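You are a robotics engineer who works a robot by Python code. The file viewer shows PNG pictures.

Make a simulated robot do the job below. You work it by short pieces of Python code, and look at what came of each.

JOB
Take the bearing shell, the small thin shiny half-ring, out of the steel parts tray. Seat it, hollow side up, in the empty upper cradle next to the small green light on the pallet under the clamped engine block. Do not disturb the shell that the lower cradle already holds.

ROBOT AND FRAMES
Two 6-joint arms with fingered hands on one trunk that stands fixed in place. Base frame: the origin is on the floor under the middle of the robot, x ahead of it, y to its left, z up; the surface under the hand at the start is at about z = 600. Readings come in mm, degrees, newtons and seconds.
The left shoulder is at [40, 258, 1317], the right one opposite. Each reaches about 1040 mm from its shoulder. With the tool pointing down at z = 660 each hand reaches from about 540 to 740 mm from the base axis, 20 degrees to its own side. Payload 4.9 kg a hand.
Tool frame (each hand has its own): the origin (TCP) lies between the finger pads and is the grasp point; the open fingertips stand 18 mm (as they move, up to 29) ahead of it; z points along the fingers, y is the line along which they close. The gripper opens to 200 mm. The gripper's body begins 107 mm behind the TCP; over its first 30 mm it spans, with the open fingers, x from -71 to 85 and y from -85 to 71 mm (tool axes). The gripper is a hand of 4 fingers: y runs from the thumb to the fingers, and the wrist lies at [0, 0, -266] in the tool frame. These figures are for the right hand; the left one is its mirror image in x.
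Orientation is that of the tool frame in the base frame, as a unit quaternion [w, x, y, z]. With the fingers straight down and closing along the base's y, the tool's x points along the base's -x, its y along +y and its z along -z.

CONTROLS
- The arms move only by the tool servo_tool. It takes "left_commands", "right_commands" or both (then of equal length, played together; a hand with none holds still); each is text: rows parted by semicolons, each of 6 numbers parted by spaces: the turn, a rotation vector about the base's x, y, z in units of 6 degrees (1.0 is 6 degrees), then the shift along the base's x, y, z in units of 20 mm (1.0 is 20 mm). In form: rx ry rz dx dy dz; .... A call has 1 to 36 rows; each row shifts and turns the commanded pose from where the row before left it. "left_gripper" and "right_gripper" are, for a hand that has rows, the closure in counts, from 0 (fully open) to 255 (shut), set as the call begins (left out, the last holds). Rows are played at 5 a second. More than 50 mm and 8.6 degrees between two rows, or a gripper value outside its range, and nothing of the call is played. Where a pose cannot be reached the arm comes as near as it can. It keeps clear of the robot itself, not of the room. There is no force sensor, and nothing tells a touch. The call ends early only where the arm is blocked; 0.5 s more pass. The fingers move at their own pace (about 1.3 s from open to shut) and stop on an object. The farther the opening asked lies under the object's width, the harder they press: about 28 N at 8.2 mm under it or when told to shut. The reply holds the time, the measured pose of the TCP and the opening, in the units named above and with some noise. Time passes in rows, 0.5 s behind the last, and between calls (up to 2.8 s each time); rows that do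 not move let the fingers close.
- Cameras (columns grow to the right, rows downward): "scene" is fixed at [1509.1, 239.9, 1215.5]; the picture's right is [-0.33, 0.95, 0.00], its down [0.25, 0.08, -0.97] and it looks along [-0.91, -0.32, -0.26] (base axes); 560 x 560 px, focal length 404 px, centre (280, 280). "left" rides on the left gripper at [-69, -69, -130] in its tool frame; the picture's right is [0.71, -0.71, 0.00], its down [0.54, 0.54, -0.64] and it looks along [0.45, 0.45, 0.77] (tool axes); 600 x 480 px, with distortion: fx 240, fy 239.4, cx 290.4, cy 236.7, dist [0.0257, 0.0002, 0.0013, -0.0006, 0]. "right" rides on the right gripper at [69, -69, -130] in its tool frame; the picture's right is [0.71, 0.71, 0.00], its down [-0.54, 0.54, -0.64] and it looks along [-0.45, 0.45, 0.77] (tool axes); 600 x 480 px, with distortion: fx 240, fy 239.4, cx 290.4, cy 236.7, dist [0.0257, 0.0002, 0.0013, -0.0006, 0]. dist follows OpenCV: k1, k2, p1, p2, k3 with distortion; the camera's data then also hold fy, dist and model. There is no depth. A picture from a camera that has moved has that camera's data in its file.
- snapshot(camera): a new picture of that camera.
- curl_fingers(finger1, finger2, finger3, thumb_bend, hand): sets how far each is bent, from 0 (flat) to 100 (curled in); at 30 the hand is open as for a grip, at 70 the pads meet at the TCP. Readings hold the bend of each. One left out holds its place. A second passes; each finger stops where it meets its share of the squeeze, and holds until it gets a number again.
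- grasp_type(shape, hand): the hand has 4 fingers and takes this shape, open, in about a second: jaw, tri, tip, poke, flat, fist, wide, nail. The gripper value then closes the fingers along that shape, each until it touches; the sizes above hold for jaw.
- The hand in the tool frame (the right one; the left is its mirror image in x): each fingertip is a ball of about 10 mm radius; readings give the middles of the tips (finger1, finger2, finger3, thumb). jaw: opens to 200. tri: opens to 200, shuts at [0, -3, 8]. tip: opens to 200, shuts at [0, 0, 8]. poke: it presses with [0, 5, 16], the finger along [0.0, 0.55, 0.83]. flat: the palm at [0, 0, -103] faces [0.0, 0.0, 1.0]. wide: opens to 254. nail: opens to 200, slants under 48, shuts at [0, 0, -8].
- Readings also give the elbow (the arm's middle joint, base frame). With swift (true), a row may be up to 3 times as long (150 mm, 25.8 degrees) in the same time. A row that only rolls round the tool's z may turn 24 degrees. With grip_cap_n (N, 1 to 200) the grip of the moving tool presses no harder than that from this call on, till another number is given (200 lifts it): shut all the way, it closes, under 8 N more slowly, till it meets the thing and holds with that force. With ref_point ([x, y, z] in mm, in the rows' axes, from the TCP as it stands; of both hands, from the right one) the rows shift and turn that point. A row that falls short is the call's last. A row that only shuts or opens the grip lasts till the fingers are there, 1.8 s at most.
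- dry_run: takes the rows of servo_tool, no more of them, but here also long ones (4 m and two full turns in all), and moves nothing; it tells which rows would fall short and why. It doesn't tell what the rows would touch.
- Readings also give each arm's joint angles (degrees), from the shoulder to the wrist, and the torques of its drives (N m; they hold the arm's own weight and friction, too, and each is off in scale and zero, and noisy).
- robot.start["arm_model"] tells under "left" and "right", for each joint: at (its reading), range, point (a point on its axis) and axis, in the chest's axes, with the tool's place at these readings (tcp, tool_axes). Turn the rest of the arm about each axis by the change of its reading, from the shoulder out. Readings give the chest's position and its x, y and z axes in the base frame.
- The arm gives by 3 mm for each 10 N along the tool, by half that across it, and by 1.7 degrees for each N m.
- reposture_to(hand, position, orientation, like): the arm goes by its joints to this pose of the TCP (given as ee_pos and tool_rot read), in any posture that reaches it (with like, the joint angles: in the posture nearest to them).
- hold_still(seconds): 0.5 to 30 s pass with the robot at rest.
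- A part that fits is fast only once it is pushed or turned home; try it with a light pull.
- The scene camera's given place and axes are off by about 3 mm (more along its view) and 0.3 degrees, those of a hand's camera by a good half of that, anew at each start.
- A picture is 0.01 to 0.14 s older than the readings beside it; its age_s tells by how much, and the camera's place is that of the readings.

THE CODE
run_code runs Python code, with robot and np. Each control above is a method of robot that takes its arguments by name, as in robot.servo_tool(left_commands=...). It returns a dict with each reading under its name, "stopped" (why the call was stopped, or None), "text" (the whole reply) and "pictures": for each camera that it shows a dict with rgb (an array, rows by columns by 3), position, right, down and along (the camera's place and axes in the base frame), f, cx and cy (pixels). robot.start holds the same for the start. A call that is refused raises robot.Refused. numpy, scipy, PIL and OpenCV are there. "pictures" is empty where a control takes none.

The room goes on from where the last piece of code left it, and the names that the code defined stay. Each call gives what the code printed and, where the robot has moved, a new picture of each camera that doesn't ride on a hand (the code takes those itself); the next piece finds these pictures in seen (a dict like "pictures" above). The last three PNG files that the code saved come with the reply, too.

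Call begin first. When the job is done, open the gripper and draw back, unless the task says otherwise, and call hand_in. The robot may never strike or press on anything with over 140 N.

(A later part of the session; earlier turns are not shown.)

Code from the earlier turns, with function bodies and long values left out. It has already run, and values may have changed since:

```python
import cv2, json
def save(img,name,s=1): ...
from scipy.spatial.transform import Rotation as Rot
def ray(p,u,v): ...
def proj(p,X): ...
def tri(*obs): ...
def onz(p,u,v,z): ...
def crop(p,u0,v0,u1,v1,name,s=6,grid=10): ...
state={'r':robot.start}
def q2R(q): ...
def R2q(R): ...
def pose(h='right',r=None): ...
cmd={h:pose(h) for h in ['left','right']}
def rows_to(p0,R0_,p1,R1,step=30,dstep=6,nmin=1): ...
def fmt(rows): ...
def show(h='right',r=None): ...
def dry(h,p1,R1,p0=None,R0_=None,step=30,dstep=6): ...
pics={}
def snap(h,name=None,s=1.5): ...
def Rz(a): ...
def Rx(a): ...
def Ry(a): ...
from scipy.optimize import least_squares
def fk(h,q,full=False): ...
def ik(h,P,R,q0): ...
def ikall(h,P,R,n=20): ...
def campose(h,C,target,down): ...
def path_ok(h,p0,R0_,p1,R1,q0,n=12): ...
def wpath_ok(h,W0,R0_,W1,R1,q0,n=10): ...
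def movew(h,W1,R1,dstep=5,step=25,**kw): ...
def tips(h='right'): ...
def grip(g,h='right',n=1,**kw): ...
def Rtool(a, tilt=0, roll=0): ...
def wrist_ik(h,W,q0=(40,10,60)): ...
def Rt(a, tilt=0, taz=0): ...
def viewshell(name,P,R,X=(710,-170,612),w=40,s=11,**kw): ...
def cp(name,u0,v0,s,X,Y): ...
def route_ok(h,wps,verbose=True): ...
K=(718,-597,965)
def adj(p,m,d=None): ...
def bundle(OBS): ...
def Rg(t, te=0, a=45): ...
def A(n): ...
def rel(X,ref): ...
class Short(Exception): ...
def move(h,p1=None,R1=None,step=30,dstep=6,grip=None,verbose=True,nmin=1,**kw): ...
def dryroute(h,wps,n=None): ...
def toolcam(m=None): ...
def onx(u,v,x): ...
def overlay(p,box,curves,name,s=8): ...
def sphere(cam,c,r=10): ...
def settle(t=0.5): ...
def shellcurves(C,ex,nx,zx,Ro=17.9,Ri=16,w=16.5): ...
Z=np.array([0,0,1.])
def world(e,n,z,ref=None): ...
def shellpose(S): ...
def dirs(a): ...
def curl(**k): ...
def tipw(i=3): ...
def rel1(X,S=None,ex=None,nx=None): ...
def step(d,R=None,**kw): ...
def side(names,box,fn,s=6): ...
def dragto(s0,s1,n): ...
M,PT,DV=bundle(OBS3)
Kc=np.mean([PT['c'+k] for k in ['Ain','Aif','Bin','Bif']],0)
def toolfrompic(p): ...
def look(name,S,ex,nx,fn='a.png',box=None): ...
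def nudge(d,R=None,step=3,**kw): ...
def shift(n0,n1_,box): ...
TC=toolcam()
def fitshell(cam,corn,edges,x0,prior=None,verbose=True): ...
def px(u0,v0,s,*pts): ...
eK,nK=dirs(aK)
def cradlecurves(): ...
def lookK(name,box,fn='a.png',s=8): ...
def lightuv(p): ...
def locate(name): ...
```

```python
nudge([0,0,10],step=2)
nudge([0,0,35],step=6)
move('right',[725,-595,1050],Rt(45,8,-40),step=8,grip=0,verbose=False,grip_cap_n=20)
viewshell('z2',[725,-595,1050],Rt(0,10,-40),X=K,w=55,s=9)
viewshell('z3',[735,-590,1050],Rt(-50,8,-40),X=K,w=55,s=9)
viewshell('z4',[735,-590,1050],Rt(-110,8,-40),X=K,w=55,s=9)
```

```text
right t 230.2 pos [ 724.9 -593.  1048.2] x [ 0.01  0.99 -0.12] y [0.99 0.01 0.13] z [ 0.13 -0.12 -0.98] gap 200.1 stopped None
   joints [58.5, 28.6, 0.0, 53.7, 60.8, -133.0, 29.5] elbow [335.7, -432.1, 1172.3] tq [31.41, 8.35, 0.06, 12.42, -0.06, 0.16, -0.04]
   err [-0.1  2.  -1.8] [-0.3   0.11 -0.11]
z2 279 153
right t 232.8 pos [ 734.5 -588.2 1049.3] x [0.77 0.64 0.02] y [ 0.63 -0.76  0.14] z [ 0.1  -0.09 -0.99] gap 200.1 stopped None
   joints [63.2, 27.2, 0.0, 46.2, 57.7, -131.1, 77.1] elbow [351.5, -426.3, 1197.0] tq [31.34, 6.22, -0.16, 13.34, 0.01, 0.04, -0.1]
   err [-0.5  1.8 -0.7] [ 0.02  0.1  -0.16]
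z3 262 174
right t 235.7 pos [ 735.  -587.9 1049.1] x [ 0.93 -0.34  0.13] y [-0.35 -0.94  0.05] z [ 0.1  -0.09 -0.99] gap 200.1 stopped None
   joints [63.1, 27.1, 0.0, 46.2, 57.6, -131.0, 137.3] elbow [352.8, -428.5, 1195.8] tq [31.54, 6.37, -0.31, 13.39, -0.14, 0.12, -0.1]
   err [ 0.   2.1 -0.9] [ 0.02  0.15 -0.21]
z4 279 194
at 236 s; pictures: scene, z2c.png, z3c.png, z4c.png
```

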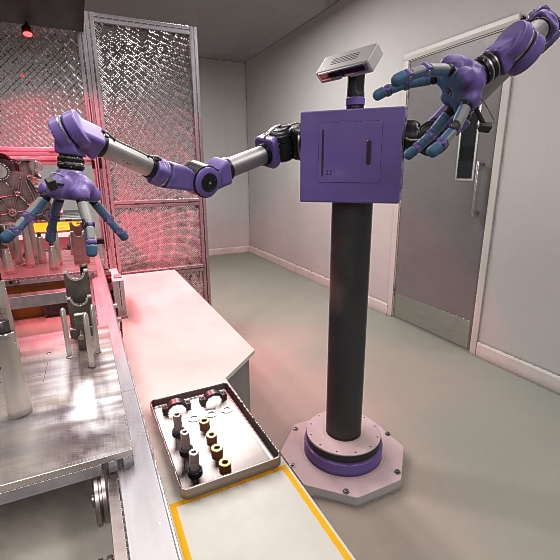

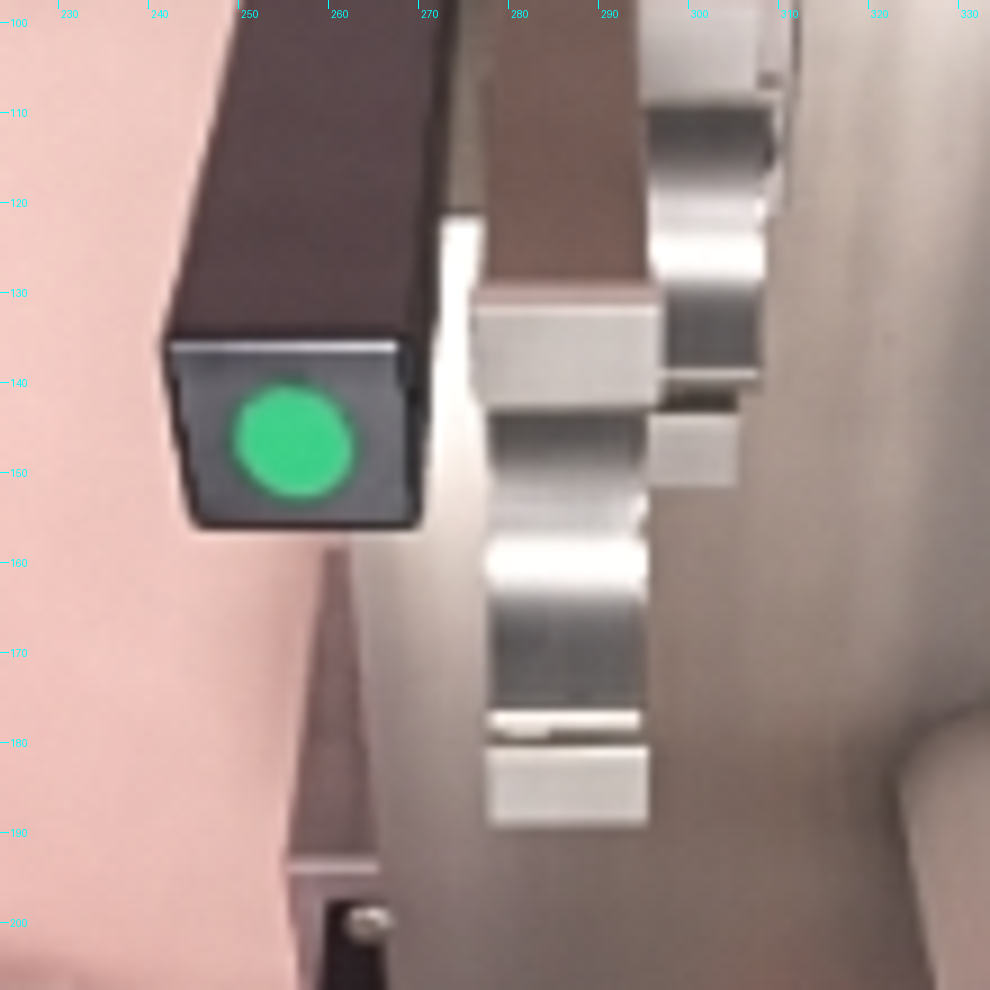

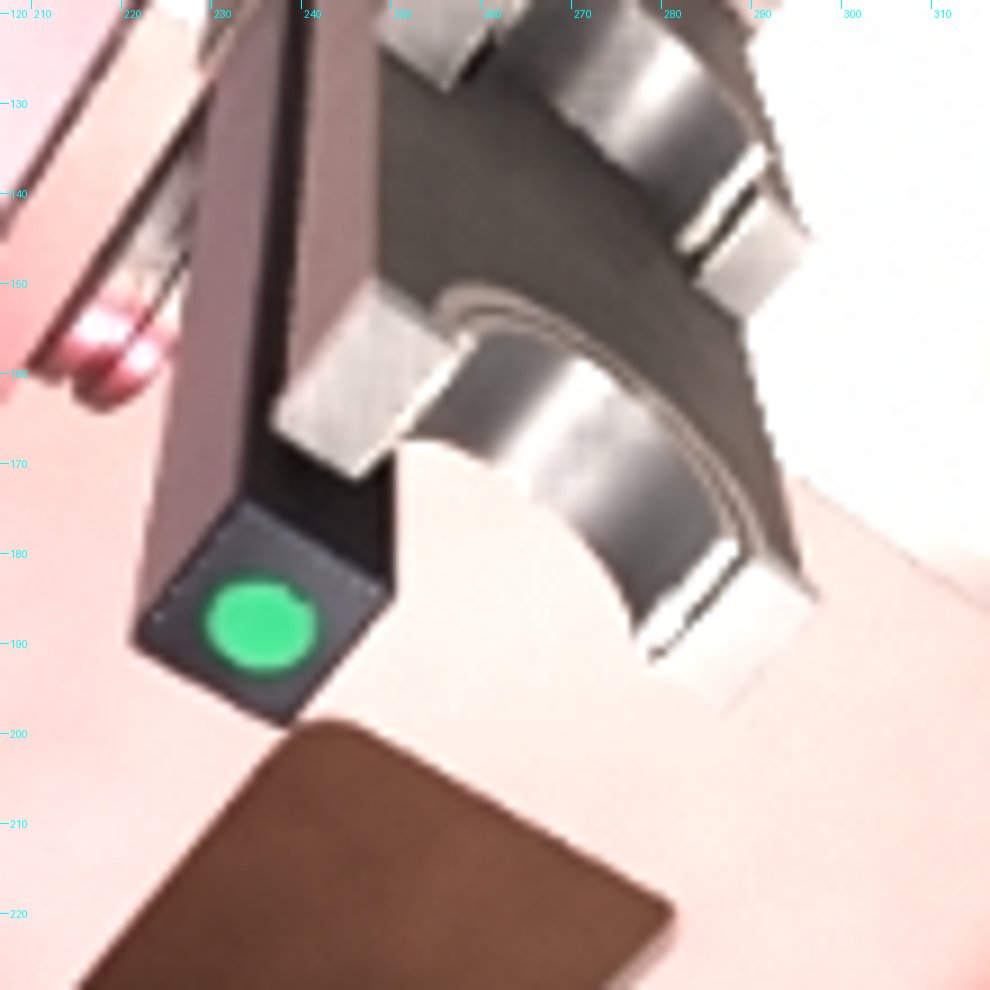

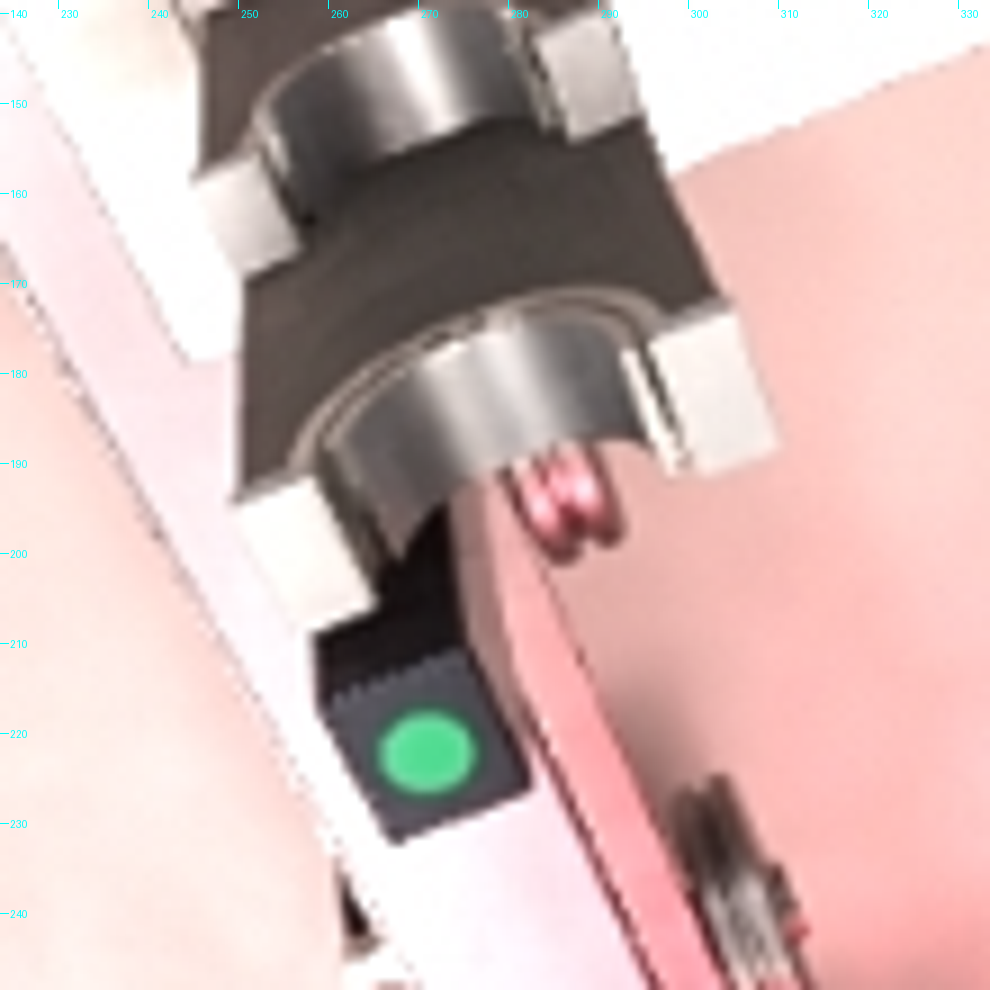

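```python
for n in ['z2','z3','z4']:
    p=pics[n];uv,rad=lightuv(p);c=adj(p,M)
    def ff(d):
        q=dict(c);q['position']=c['position']+d
        return np.r_[(proj(q,PT['cL'])[0]-uv)/0.25,d/0.6]
    DV[n]=np.r_[least_squares(ff,np.zeros(3)).x,0,0,0]
org={'z2':(224,98),'z3':(207,119),'z4':(224,139)}
def T3(*obs):
    X,e=tri(*[(A(n),org[n][0]+x/9-.5,org[n][1]+y/9-.5) for n,x,y in obs]);return rel1(X,Kc,eK,nK),e
print('Bf',T3(('z2',640,719),('z3',732,541),('z4',629,350)))
print('Bn',T3(('z2',488,719),('z3',637,643),('z4',680,472)))
print('Af',T3(('z3',468,335),('z4',328,446)))
print('horn Bif',T3(('z2',649,746),('z3',757,558),('z4',649,339)),'Aif',T3(('z2',662,408),('z3',456,351),('z4',313,476)))
side(['k3','z3'],(240,105,305,160),'a.png',10)
side(['k4','z4'],(238,130,303,175),'b.png',10)
```

```text
Bf (array([  7.8 , -16.41,  -1.77]), [0.1, 0.3, 0.3])
Bn (array([ -8.24, -16.78,  -2.71]), [0.2, 0.4, 0.2])
Af (array([ 8.08, 17.31, -6.57]), [0.1, 0.1])
horn Bif (array([  8.71, -18.8 ,  -0.07]), [0.1, 0.0, 0.2]) Aif (array([ 8.88, 19.24,  0.45]), [0.4, 0.1, 0.4])
at 236 s; pictures: a.png, b.png
```

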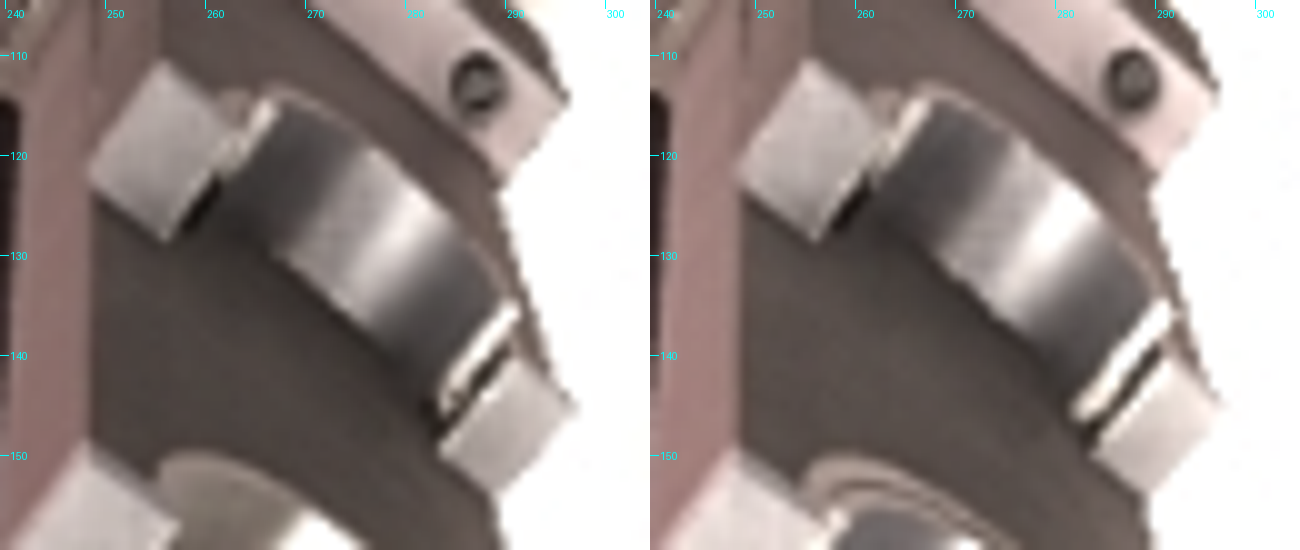

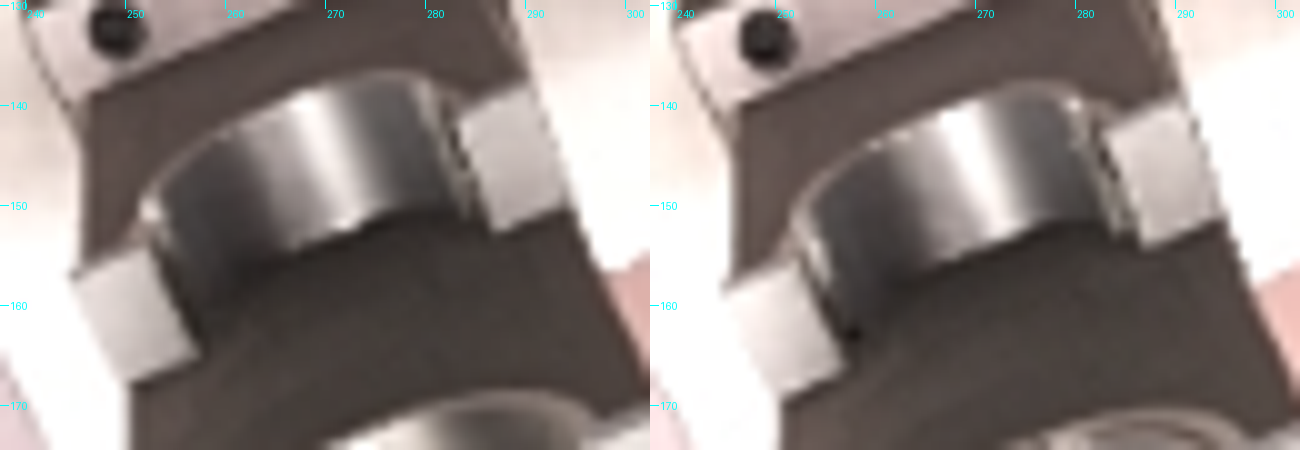

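```python
for a in [-30,50,130]:
    move('right',[730,-595,1050],Rt(a,9,-40),step=10,dstep=7,verbose=False)
viewshell('z5',[730,-600,1035],Rt(135,9,-40),X=Kc,w=45,s=11)
viewshell('z6',[735,-595,1035],Rt(180,9,-40),X=Kc,w=45,s=11)
crop(seen['scene'],50,250,110,320,'b.png',12)
```

```text
right t 245.4 pos [ 729.7 -599.  1035.2] x [-0.71 -0.71 -0.02] y [-0.7   0.7  -0.16] z [ 0.13 -0.1  -0.99] gap 200.1 stopped None
   joints [59.6, 28.6, 0.0, 49.6, 58.2, -128.9, -109.0] elbow [340.0, -437.3, 1175.0] tq [31.63, 6.93, -0.09, 12.93, -0.21, 0.21, -0.1]
   err [-0.3  1.   0.2] [-0.09 -0.51 -0.03]
z5 303 191
right t 248.0 pos [ 735.1 -591.3 1033.4] x [-0.01 -1.    0.1 ] y [-0.99 -0.01 -0.12] z [ 0.12 -0.1  -0.99] gap 200.1 stopped None
   joints [60.9, 27.6, 0.0, 47.6, 56.5, -128.1, -154.6] elbow [343.4, -430.4, 1186.0] tq [31.36, 7.98, -0.06, 13.43, -0.1, 0.13, 0.0]
   err [ 0.1  3.7 -1.6] [0.11 0.08 0.  ]
z6 301 197
at 248 s; pictures: scene, z5c.png, z6c.png, b.png
```

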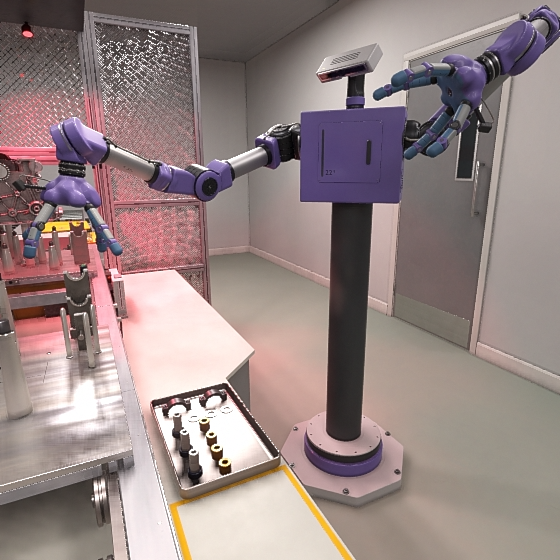

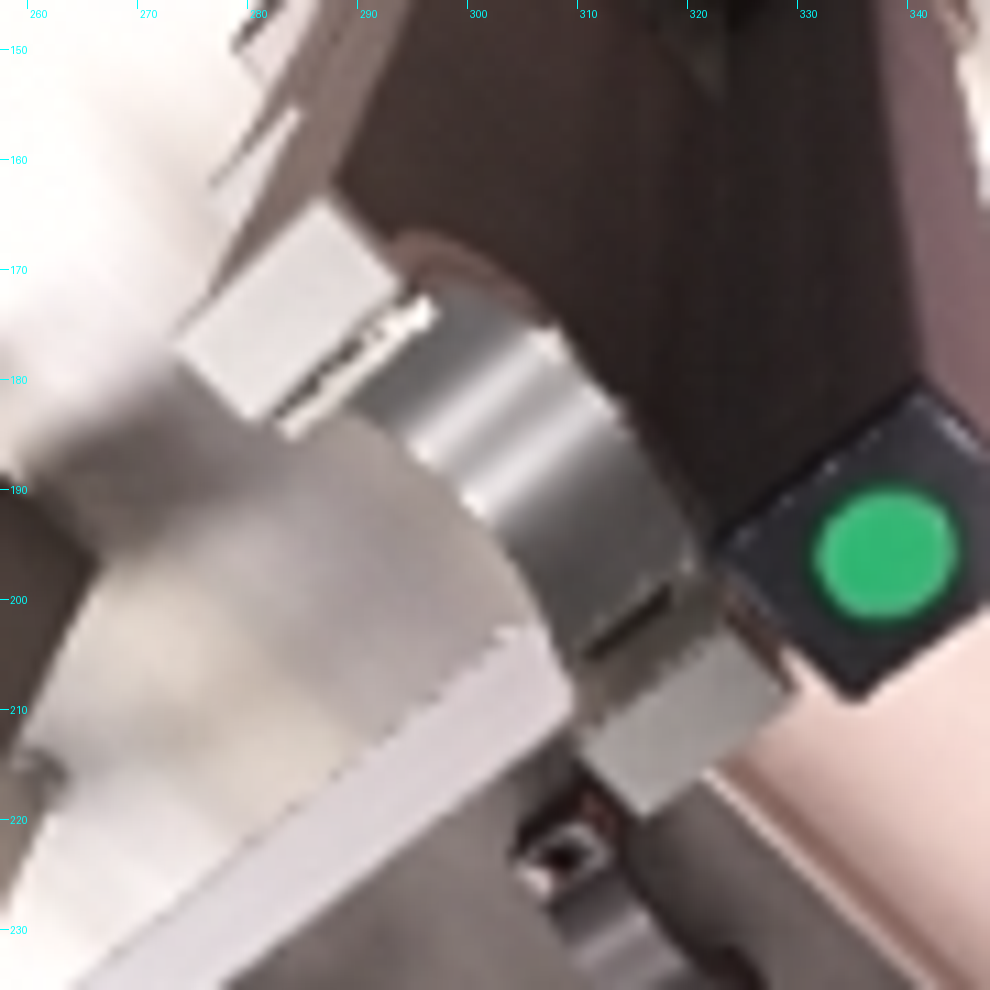

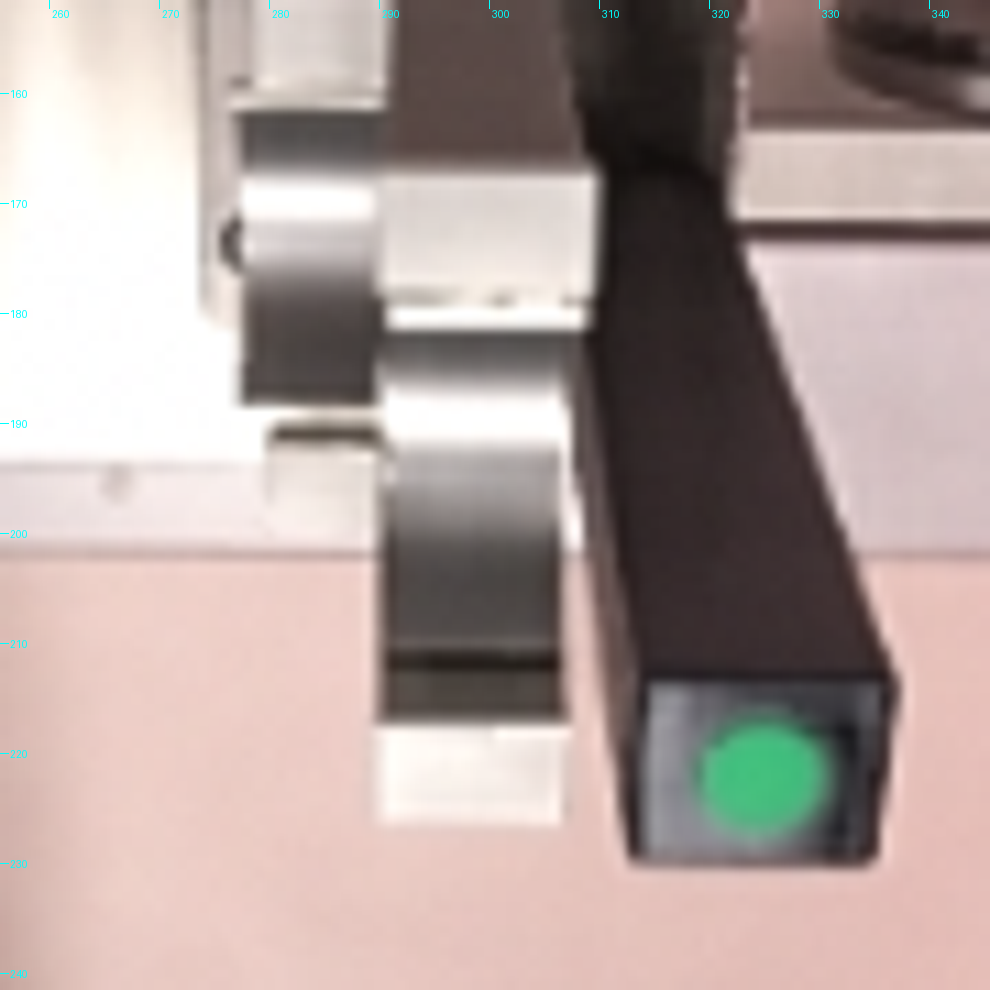

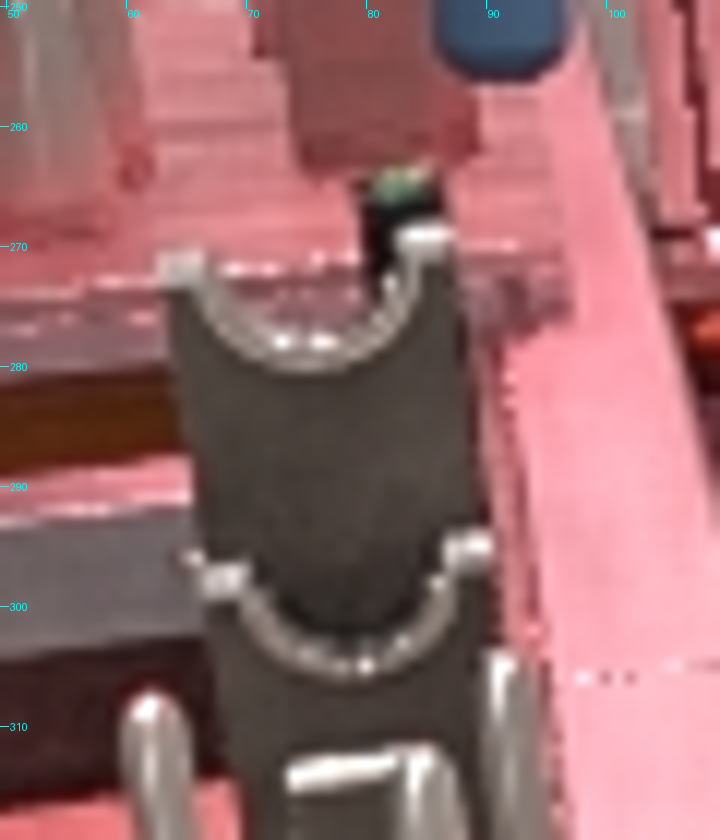

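```python
for n in ['z5','z6']:
    p=pics[n];uv,rad=lightuv(p);c=adj(p,M)
    def ff(d):
        q=dict(c);q['position']=c['position']+d
        return np.r_[(proj(q,PT['cL'])[0]-uv)/0.25,d/0.6]
    DV[n]=np.r_[least_squares(ff,np.zeros(3)).x,0,0,0]
org={'z2':(224,98,9),'z3':(207,119,9),'z4':(224,139,9),'z5':(258,146,11),'z6':(256,152,11)}
def T3(*obs):
    X,e=tri(*[(A(n),org[n][0]+x/org[n][2]-.5,org[n][1]+y/org[n][2]-.5) for n,x,y in obs]);return rel1(X,Kc,eK,nK),e
print('Bf',T3(('z2',640,719),('z3',732,541),('z4',629,350),('z5',284,432),('z6',386,317)))
print('Bn',T3(('z2',488,719),('z3',637,643),('z4',680,472),('z5',432,305),('z6',592,317)))
print('Af',T3(('z3',468,335),('z4',328,446),('z6',380,640)))
print('An',T3(('z5',692,562),('z6',562,640),('z4',396,555)))
print('horn Bif',T3(('z2',649,746),('z3',757,558),('z4',649,339),('z5',252,421)),'Aif',T3(('z2',662,408),('z3',456,351),('z4',313,476),('z5',578,742),('z6',376,722)))
```

```text
Bf (array([  7.84, -16.35,  -1.65]), [0.0, 0.3, 0.3, 0.2, 0.2])
Bn (array([ -8.22, -16.33,  -2.12]), [0.3, 0.4, 0.7, 0.4, 0.5])
Af (array([ 7.68, 16.62, -8.8 ]), [0.4, 1.2, 1.4])
An (array([-7.56, 15.76, -8.24]), [0.4, 0.7, 0.4])
horn Bif (array([  8.62, -18.98,  -0.39]), [0.2, 0.0, 0.2, 0.2]) Aif (array([ 8.64, 19.25,  0.03]), [0.6, 0.0, 0.3, 0.6, 0.2])
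at 248 s; pictures: none, as the robot has not moved
```

```python
move('right',[725,-595,1055],Rt(110,9,-40),step=10,dstep=7,verbose=False)
move('right',[715,-600,1055],Rg(9,10,45),step=10,dstep=7,verbose=False)
grip(180,grip_cap_n=8);settle(2);tips()
f2=np.array([0,state['r']['right_fingertips'][1][1],8.])
RL0=Rg(9,10,45);RL1=Rg(-3,10,45)
Cc=Kc+0.3*nK+[0,0,-2.5]
Ft=Kc-1.5*eK+0.0*nK+[0,0,-6]
PL0=Ft-RL0@f2;PL1=Cc+RL1@RL0.T@(PL0-Cc)
t=dryroute('right',[(PL0+[0,0,40],RL0),(PL0,RL0),(PL1,RL1),(PL1+[0,0,40],RL1)]);print(t)
route_ok('right',[(PL0+[0,0,40],RL0),(PL0,RL0),(PL1,RL1),(PL1+[0,0,40],RL1)])
for P_,R_ in [(PL0,RL0),(PL1,RL1)]: print([np.round(rel1(P_+R_@np.array(x),Kc,eK,nK)) for x in state['r']['right_fingertips']])
def lookF(name,fn='a.png'):
    p=snap('right');pics[name]=p;uv,rad=lightuv(p);Pp,Rp=toolfrompic(p);Pm,Rm=pose('right')
    c=adj(p,M);d0=(Pm-Pp)/2
    def f_(d):
        q=dict(c);q['position']=c['position']+d
        return np.r_[(proj(q,PT['cL'])[0]-uv)/0.25,(d-d0)/0.6]
    d=least_squares(f_,d0).x;DV[name]=np.r_[d,0,0,0]
    x=rel1(Pp+d+Rp@f2,Kc,eK,nK);print(name,'finger2',x,state['r']['right_fingertips'][1],'tq',state['r']['right_joint torques'])
    overlay(p,(270,180,380,290),[(proj(A(name),c_),'red') for c_ in cradlecurves()]+[(sphere(TC,f2),'yellow')],fn,9)
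    return x
if 'every' in t:
    move('right',PL0+[0,0,40],RL0,step=8,verbose=False)
    move('right',PL0+[0,0,24],RL0,step=4,verbose=False);settle()
    x=lookF('y1')
```

```text
tip gap 59.8 bend [0.0, 60.0, 0.0, 58.0] tips [[144.4, 0.1, -11.8], [0.0, 34.3, 7.4], [-145.6, 0.6, -12.1], [0.3, -38.0, 6.8]]
tip gap 56.6 bend [0.0, 58.0, 0.0, 59.0] tips [[146.7, 0.1, -13.2], [-0.1, 38.8, 8.5], [-145.6, 0.6, -12.1], [-0.4, -39.0, 9.4]]
every row is in reach
[ 696.26 -622.63 1008.07] True [  48.01   37.69    0.     59.91   74.46 -123.91  -18.95] 8
[ 696.26 -622.63  968.07] True [  45.23   37.11    0.     58.5    71.21 -117.74  -22.91] 8
[ 696.95 -623.35  968.17] True [  62.38   34.09    0.     32.16   67.76 -121.87  -30.4 ] 8
[ 696.95 -623.35 1008.17] True [  64.31   34.55    0.     34.72   71.37 -128.57  -25.38] 8
[array([-39., 148., -15.]), array([-1., -0., -6.]), array([ -47., -141.,   29.]), array([-78.,  -1., -21.])]
[array([-45., 146.,  16.]), array([-1.,  1., -6.]), array([ -41., -146.,   -0.]), array([-78.,   0., -21.])]
y1 finger2 [ 1.11  0.68 16.76] [-0.1, 38.8, 8.5] tq [27.31, 12.6, -0.12, 12.44, 0.02, 0.3, -0.04]
at 262 s; pictures: scene, a.png
```

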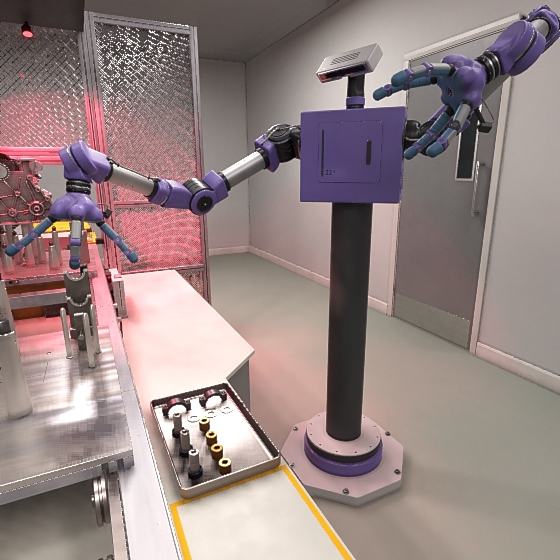

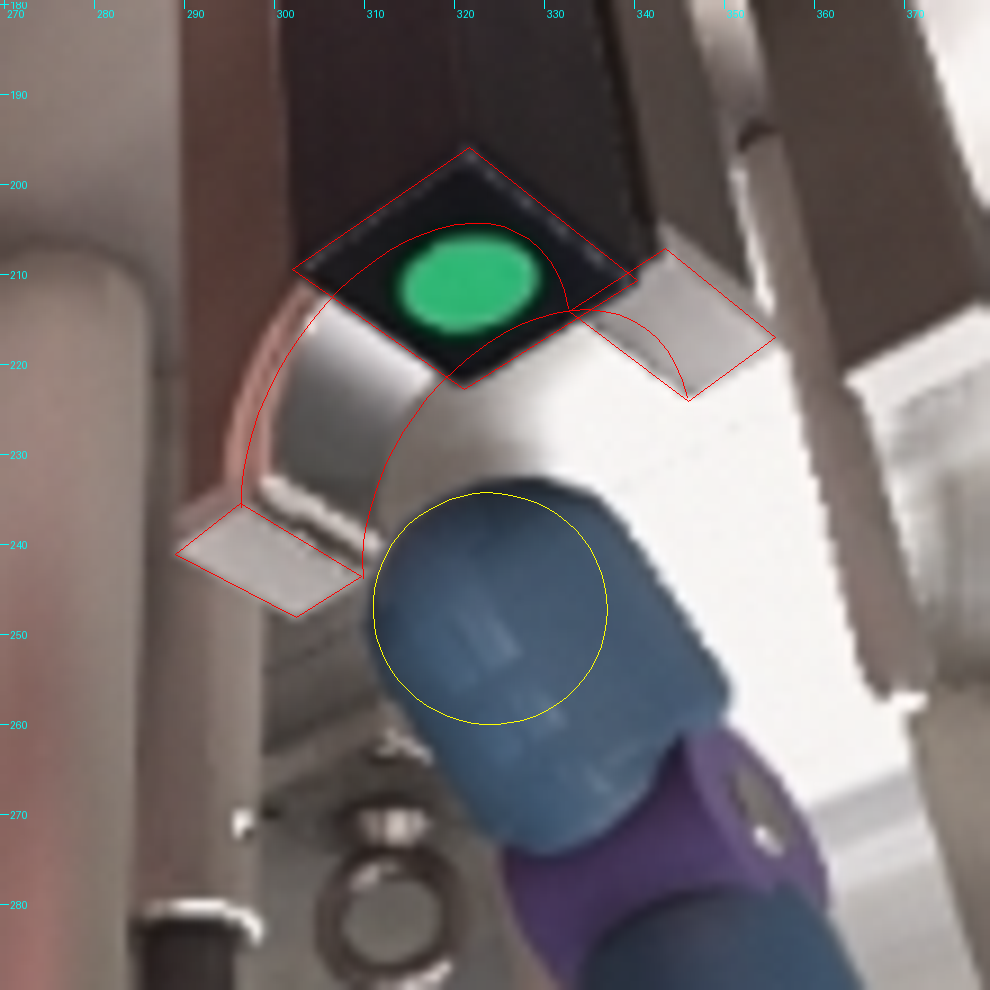

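```python
nudge(-1.8*eK-0.6*nK+[0,0,-14],step=3);settle()
x=lookF('y2')
tq0=np.array(state['r']['right_joint torques'])
for i in range(3,10):
    nudge([0,0,-1.5],step=0.8);settle()
    n='y%d'%i;x=lookF(n)
    s=shift('y2',n,(335,255,365,282));print('   f2 shift',s)
    if s is None or np.linalg.norm(s)>0.35 or x[2]<-8: break
last=n
side(['y2',last],(285,200,365,280),'b.png',8)
```

```text
y2 finger2 [-0.36  0.55  3.61] [-0.1, 38.8, 8.5] tq [26.8, 12.7, -0.26, 12.32, 0.04, 0.33, -0.02]
y3 finger2 [-0.04  0.12  1.04] [-0.1, 38.8, 8.5] tq [26.91, 12.54, -0.2, 12.33, 0.03, 0.3, 0.01]
   f2 shift [0.02 0.08]
y4 finger2 [-1.14  0.93  0.26] [-0.1, 38.8, 8.5] tq [26.97, 12.35, -0.3, 12.19, 0.02, 0.29, -0.03]
   f2 shift [0.1 0.1]
y5 finger2 [-0.76  0.71 -1.42] [-0.1, 38.8, 8.5] tq [26.81, 12.57, -0.01, 12.28, 0.03, 0.34, -0.01]
   f2 shift [0.07 0.12]
y6 finger2 [-0.9   0.05 -3.26] [-0.1, 38.8, 8.5] tq [27.2, 13.17, -0.17, 12.25, -0.01, 0.29, -0.05]
   f2 shift [0.13 0.09]
y7 finger2 [-1.55  1.1  -4.36] [-0.1, 38.8, 8.5] tq [27.11, 12.97, -0.03, 12.28, 0.01, 0.29, -0.03]
   f2 shift [0.15 0.07]
y8 finger2 [-1.35  0.91 -5.65] [-0.1, 38.8, 8.5] tq [26.98, 12.23, -0.1, 12.39, 0.01, 0.28, -0.05]
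   f2 shift [0.06 0.09]
y9 finger2 [-0.62  0.5  -7.12] [-0.1, 38.8, 8.5] tq [25.86, 11.97, -0.07, 11.2, -0.03, 0.2, -0.04]
   f2 shift [0.35 0.65]
at 272 s; pictures: scene, a.png, b.png
```

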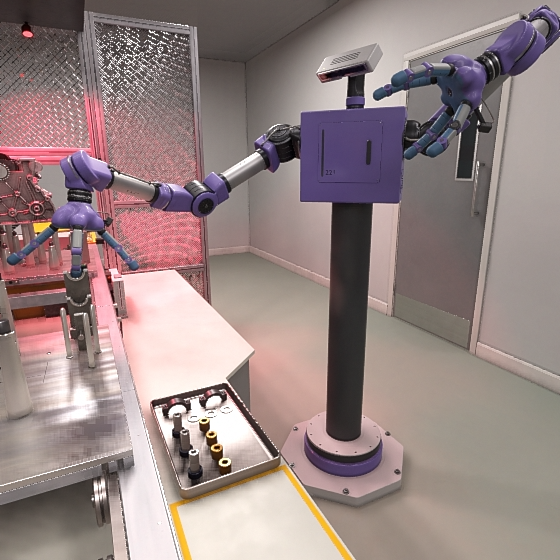

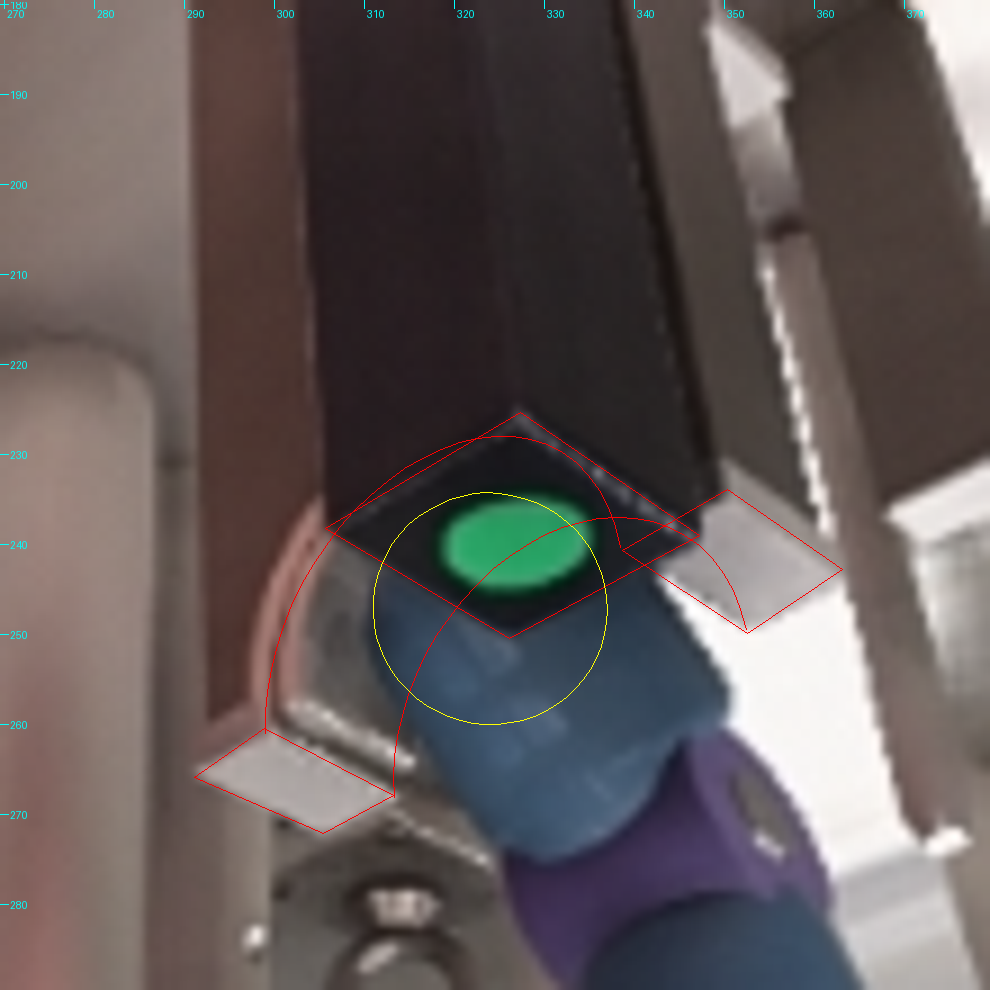

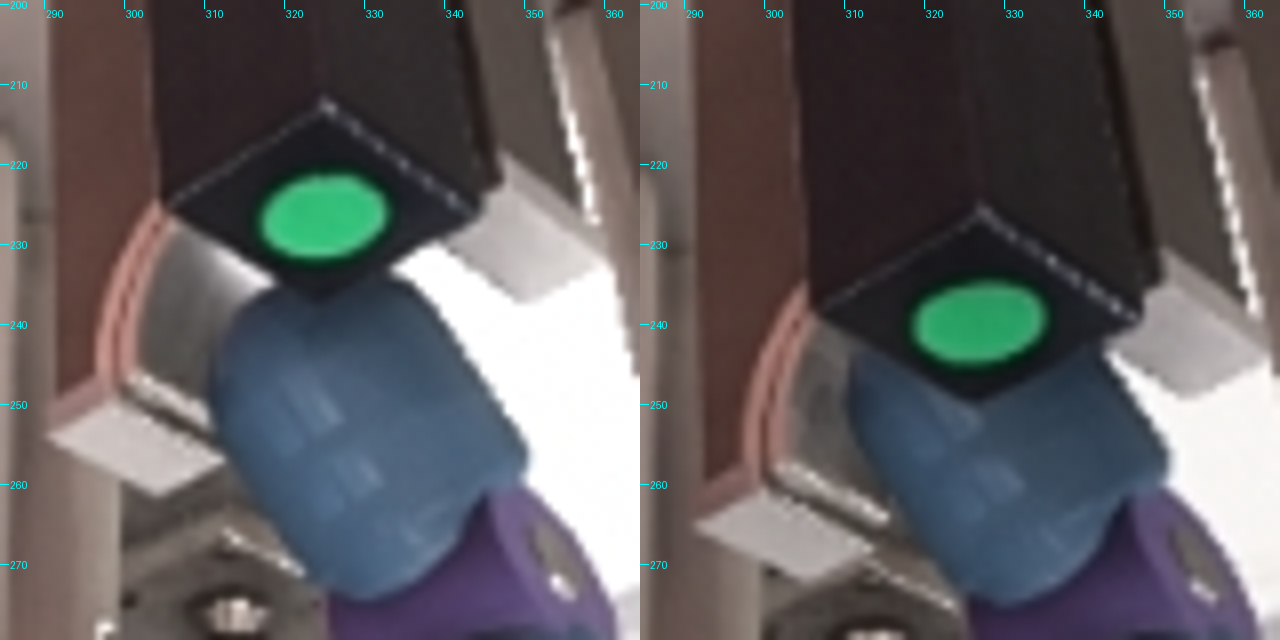

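```python
Pc,Rc=cmd['right'];piv=Pc+Rc@f2+(-0.3*nK+np.array([0,0,4.6]))
def roll(deg,n=6,dz=0):
    rows=[];p,R=cmd['right']
    dR=Rot.from_rotvec(eK*deg/n,degrees=True).as_matrix()
    for i in range(n):
        Rn=dR@R;Pn=piv+dR@(p-piv)+[0,0,dz/n]
        rows+=rows_to(p,R,Pn,Rn,100,100);p,R=Pn,Rn
    r=robot.servo_tool(right_commands=fmt(rows));state['r']=r;cmd['right']=(p,R)
    if r['stopped'] or 'out of reach' in r['text']: print(r['text']);cmd['right']=pose('right')
roll(6,6,-0.3);settle()
lookF('y10');print(shift('y2','y10',(335,255,365,282)))
side(['y9','y10'],(285,220,365,290),'b.png',8)
```

```text
y10 finger2 [-0.62  0.88 -6.88] [0.2, 38.3, 7.8] tq [26.02, 9.87, -0.32, 11.41, 0.14, -0.05, -0.1]
[-0.29  0.56]
at 274 s; pictures: scene, a.png, b.png
```

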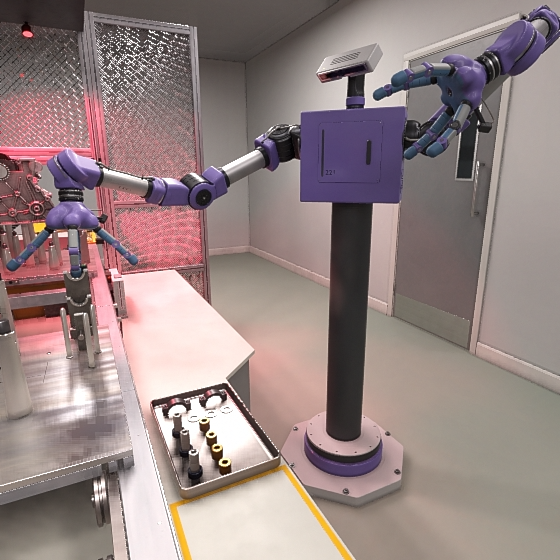

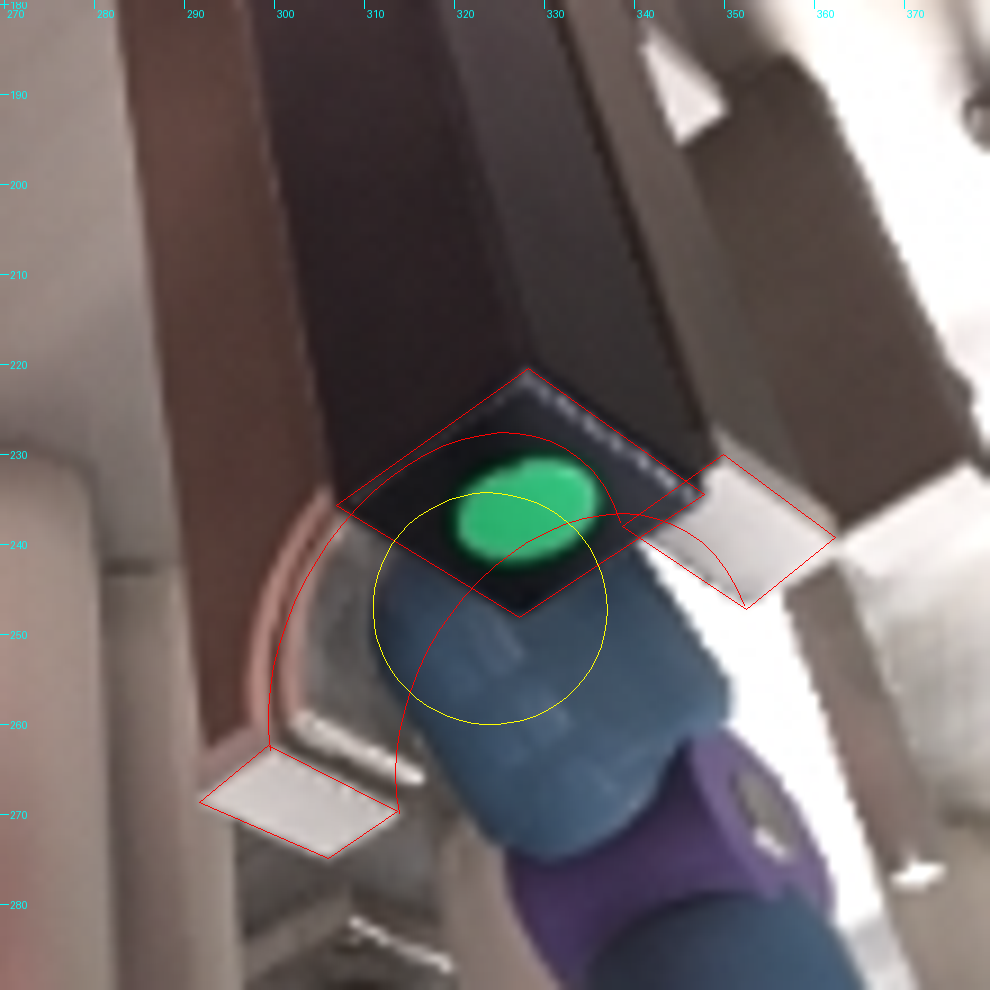

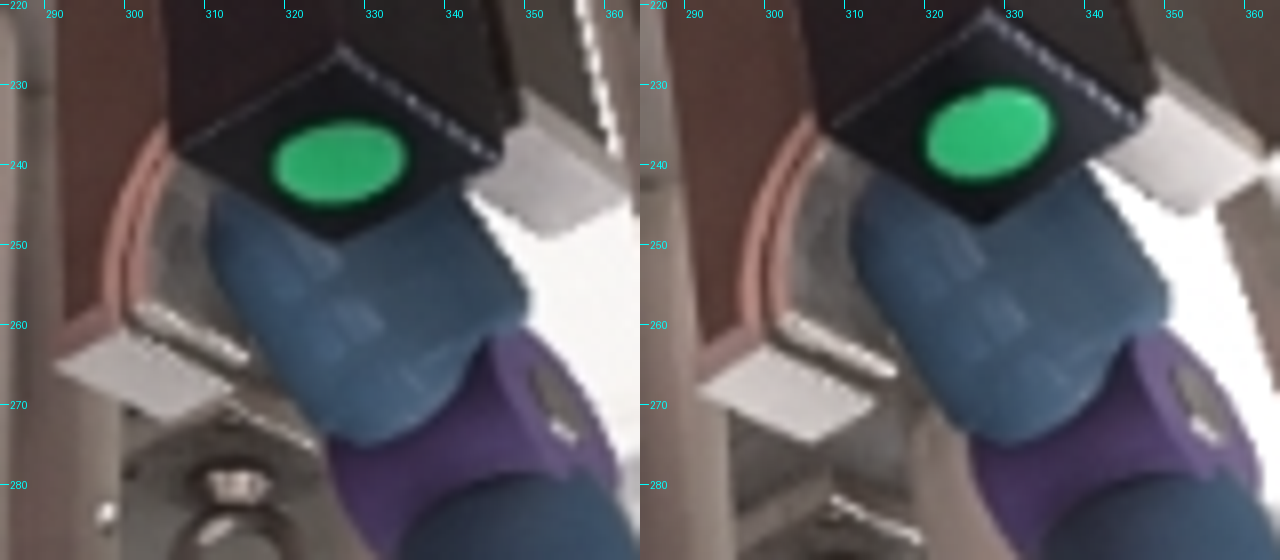

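```python
def Bdepth(name):
    # brightness profile of the end face along z, on the plane n=-16.35, referenced to the horn's top inner edge
    c=A(name);g=cv2.cvtColor(pics[name]['rgb'],cv2.COLOR_RGB2GRAY).astype(np.float32)
    zs=np.arange(-9,7.01,.1);prof=[]
    for z in zs:
        X=np.array([Kc+e*eK-16.35*nK+z*Z for e in np.linspace(-4,4,9)]);uv=proj(c,X).astype(np.float32)
        prof.append(cv2.remap(g,uv[:,0][None],uv[:,1][None],cv2.INTER_CUBIC).mean())
    prof=np.array(prof)
    from scipy.signal import find_peaks
    pk,_=find_peaks(prof,prominence=15);dp=np.gradient(prof);ed=zs[zs>0][np.argmax(dp[zs>0])]
    # where the horn edge should fall on that plane
    o,d=ray(c,*proj(c,Kc-19.15*nK)[0]);X=o+d*((Kc-16.35*nK-o)@nK)/(d@nK)
    off=ed-(X-Kc)[2]
    return [round(zs[i]-off,2) for i in pk if zs[i]<ed],round(off,2)
for n in ['y1','y2','y8','y9','y10']: print(n,Bdepth(n))
roll(5,5,0);nudge(0.6*nK,step=0.3);settle()
lookF('y11');print(shift('y2','y11',(335,255,365,282)),Bdepth('y11'))
side(['y10','y11'],(285,215,365,285),'b.png',8)
```

```text
y1 ([np.float64(-0.85)], np.float64(-1.15))
y2 ([np.float64(-0.89)], np.float64(-0.81))
y8 ([np.float64(-1.73)], np.float64(-0.37))
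y9 ([np.float64(-1.37)], np.float64(-0.93))
y10 ([np.float64(-1.62)], np.float64(-0.68))
y11 finger2 [-0.66  1.49 -6.58] [1.0, 38.7, 7.4] tq [27.64, 8.64, -0.04, 11.35, 0.07, -0.16, -0.12]
[-0.31  0.72] ([np.float64(-1.12)], np.float64(-1.08))
at 277 s; pictures: scene, a.png, b.png
```

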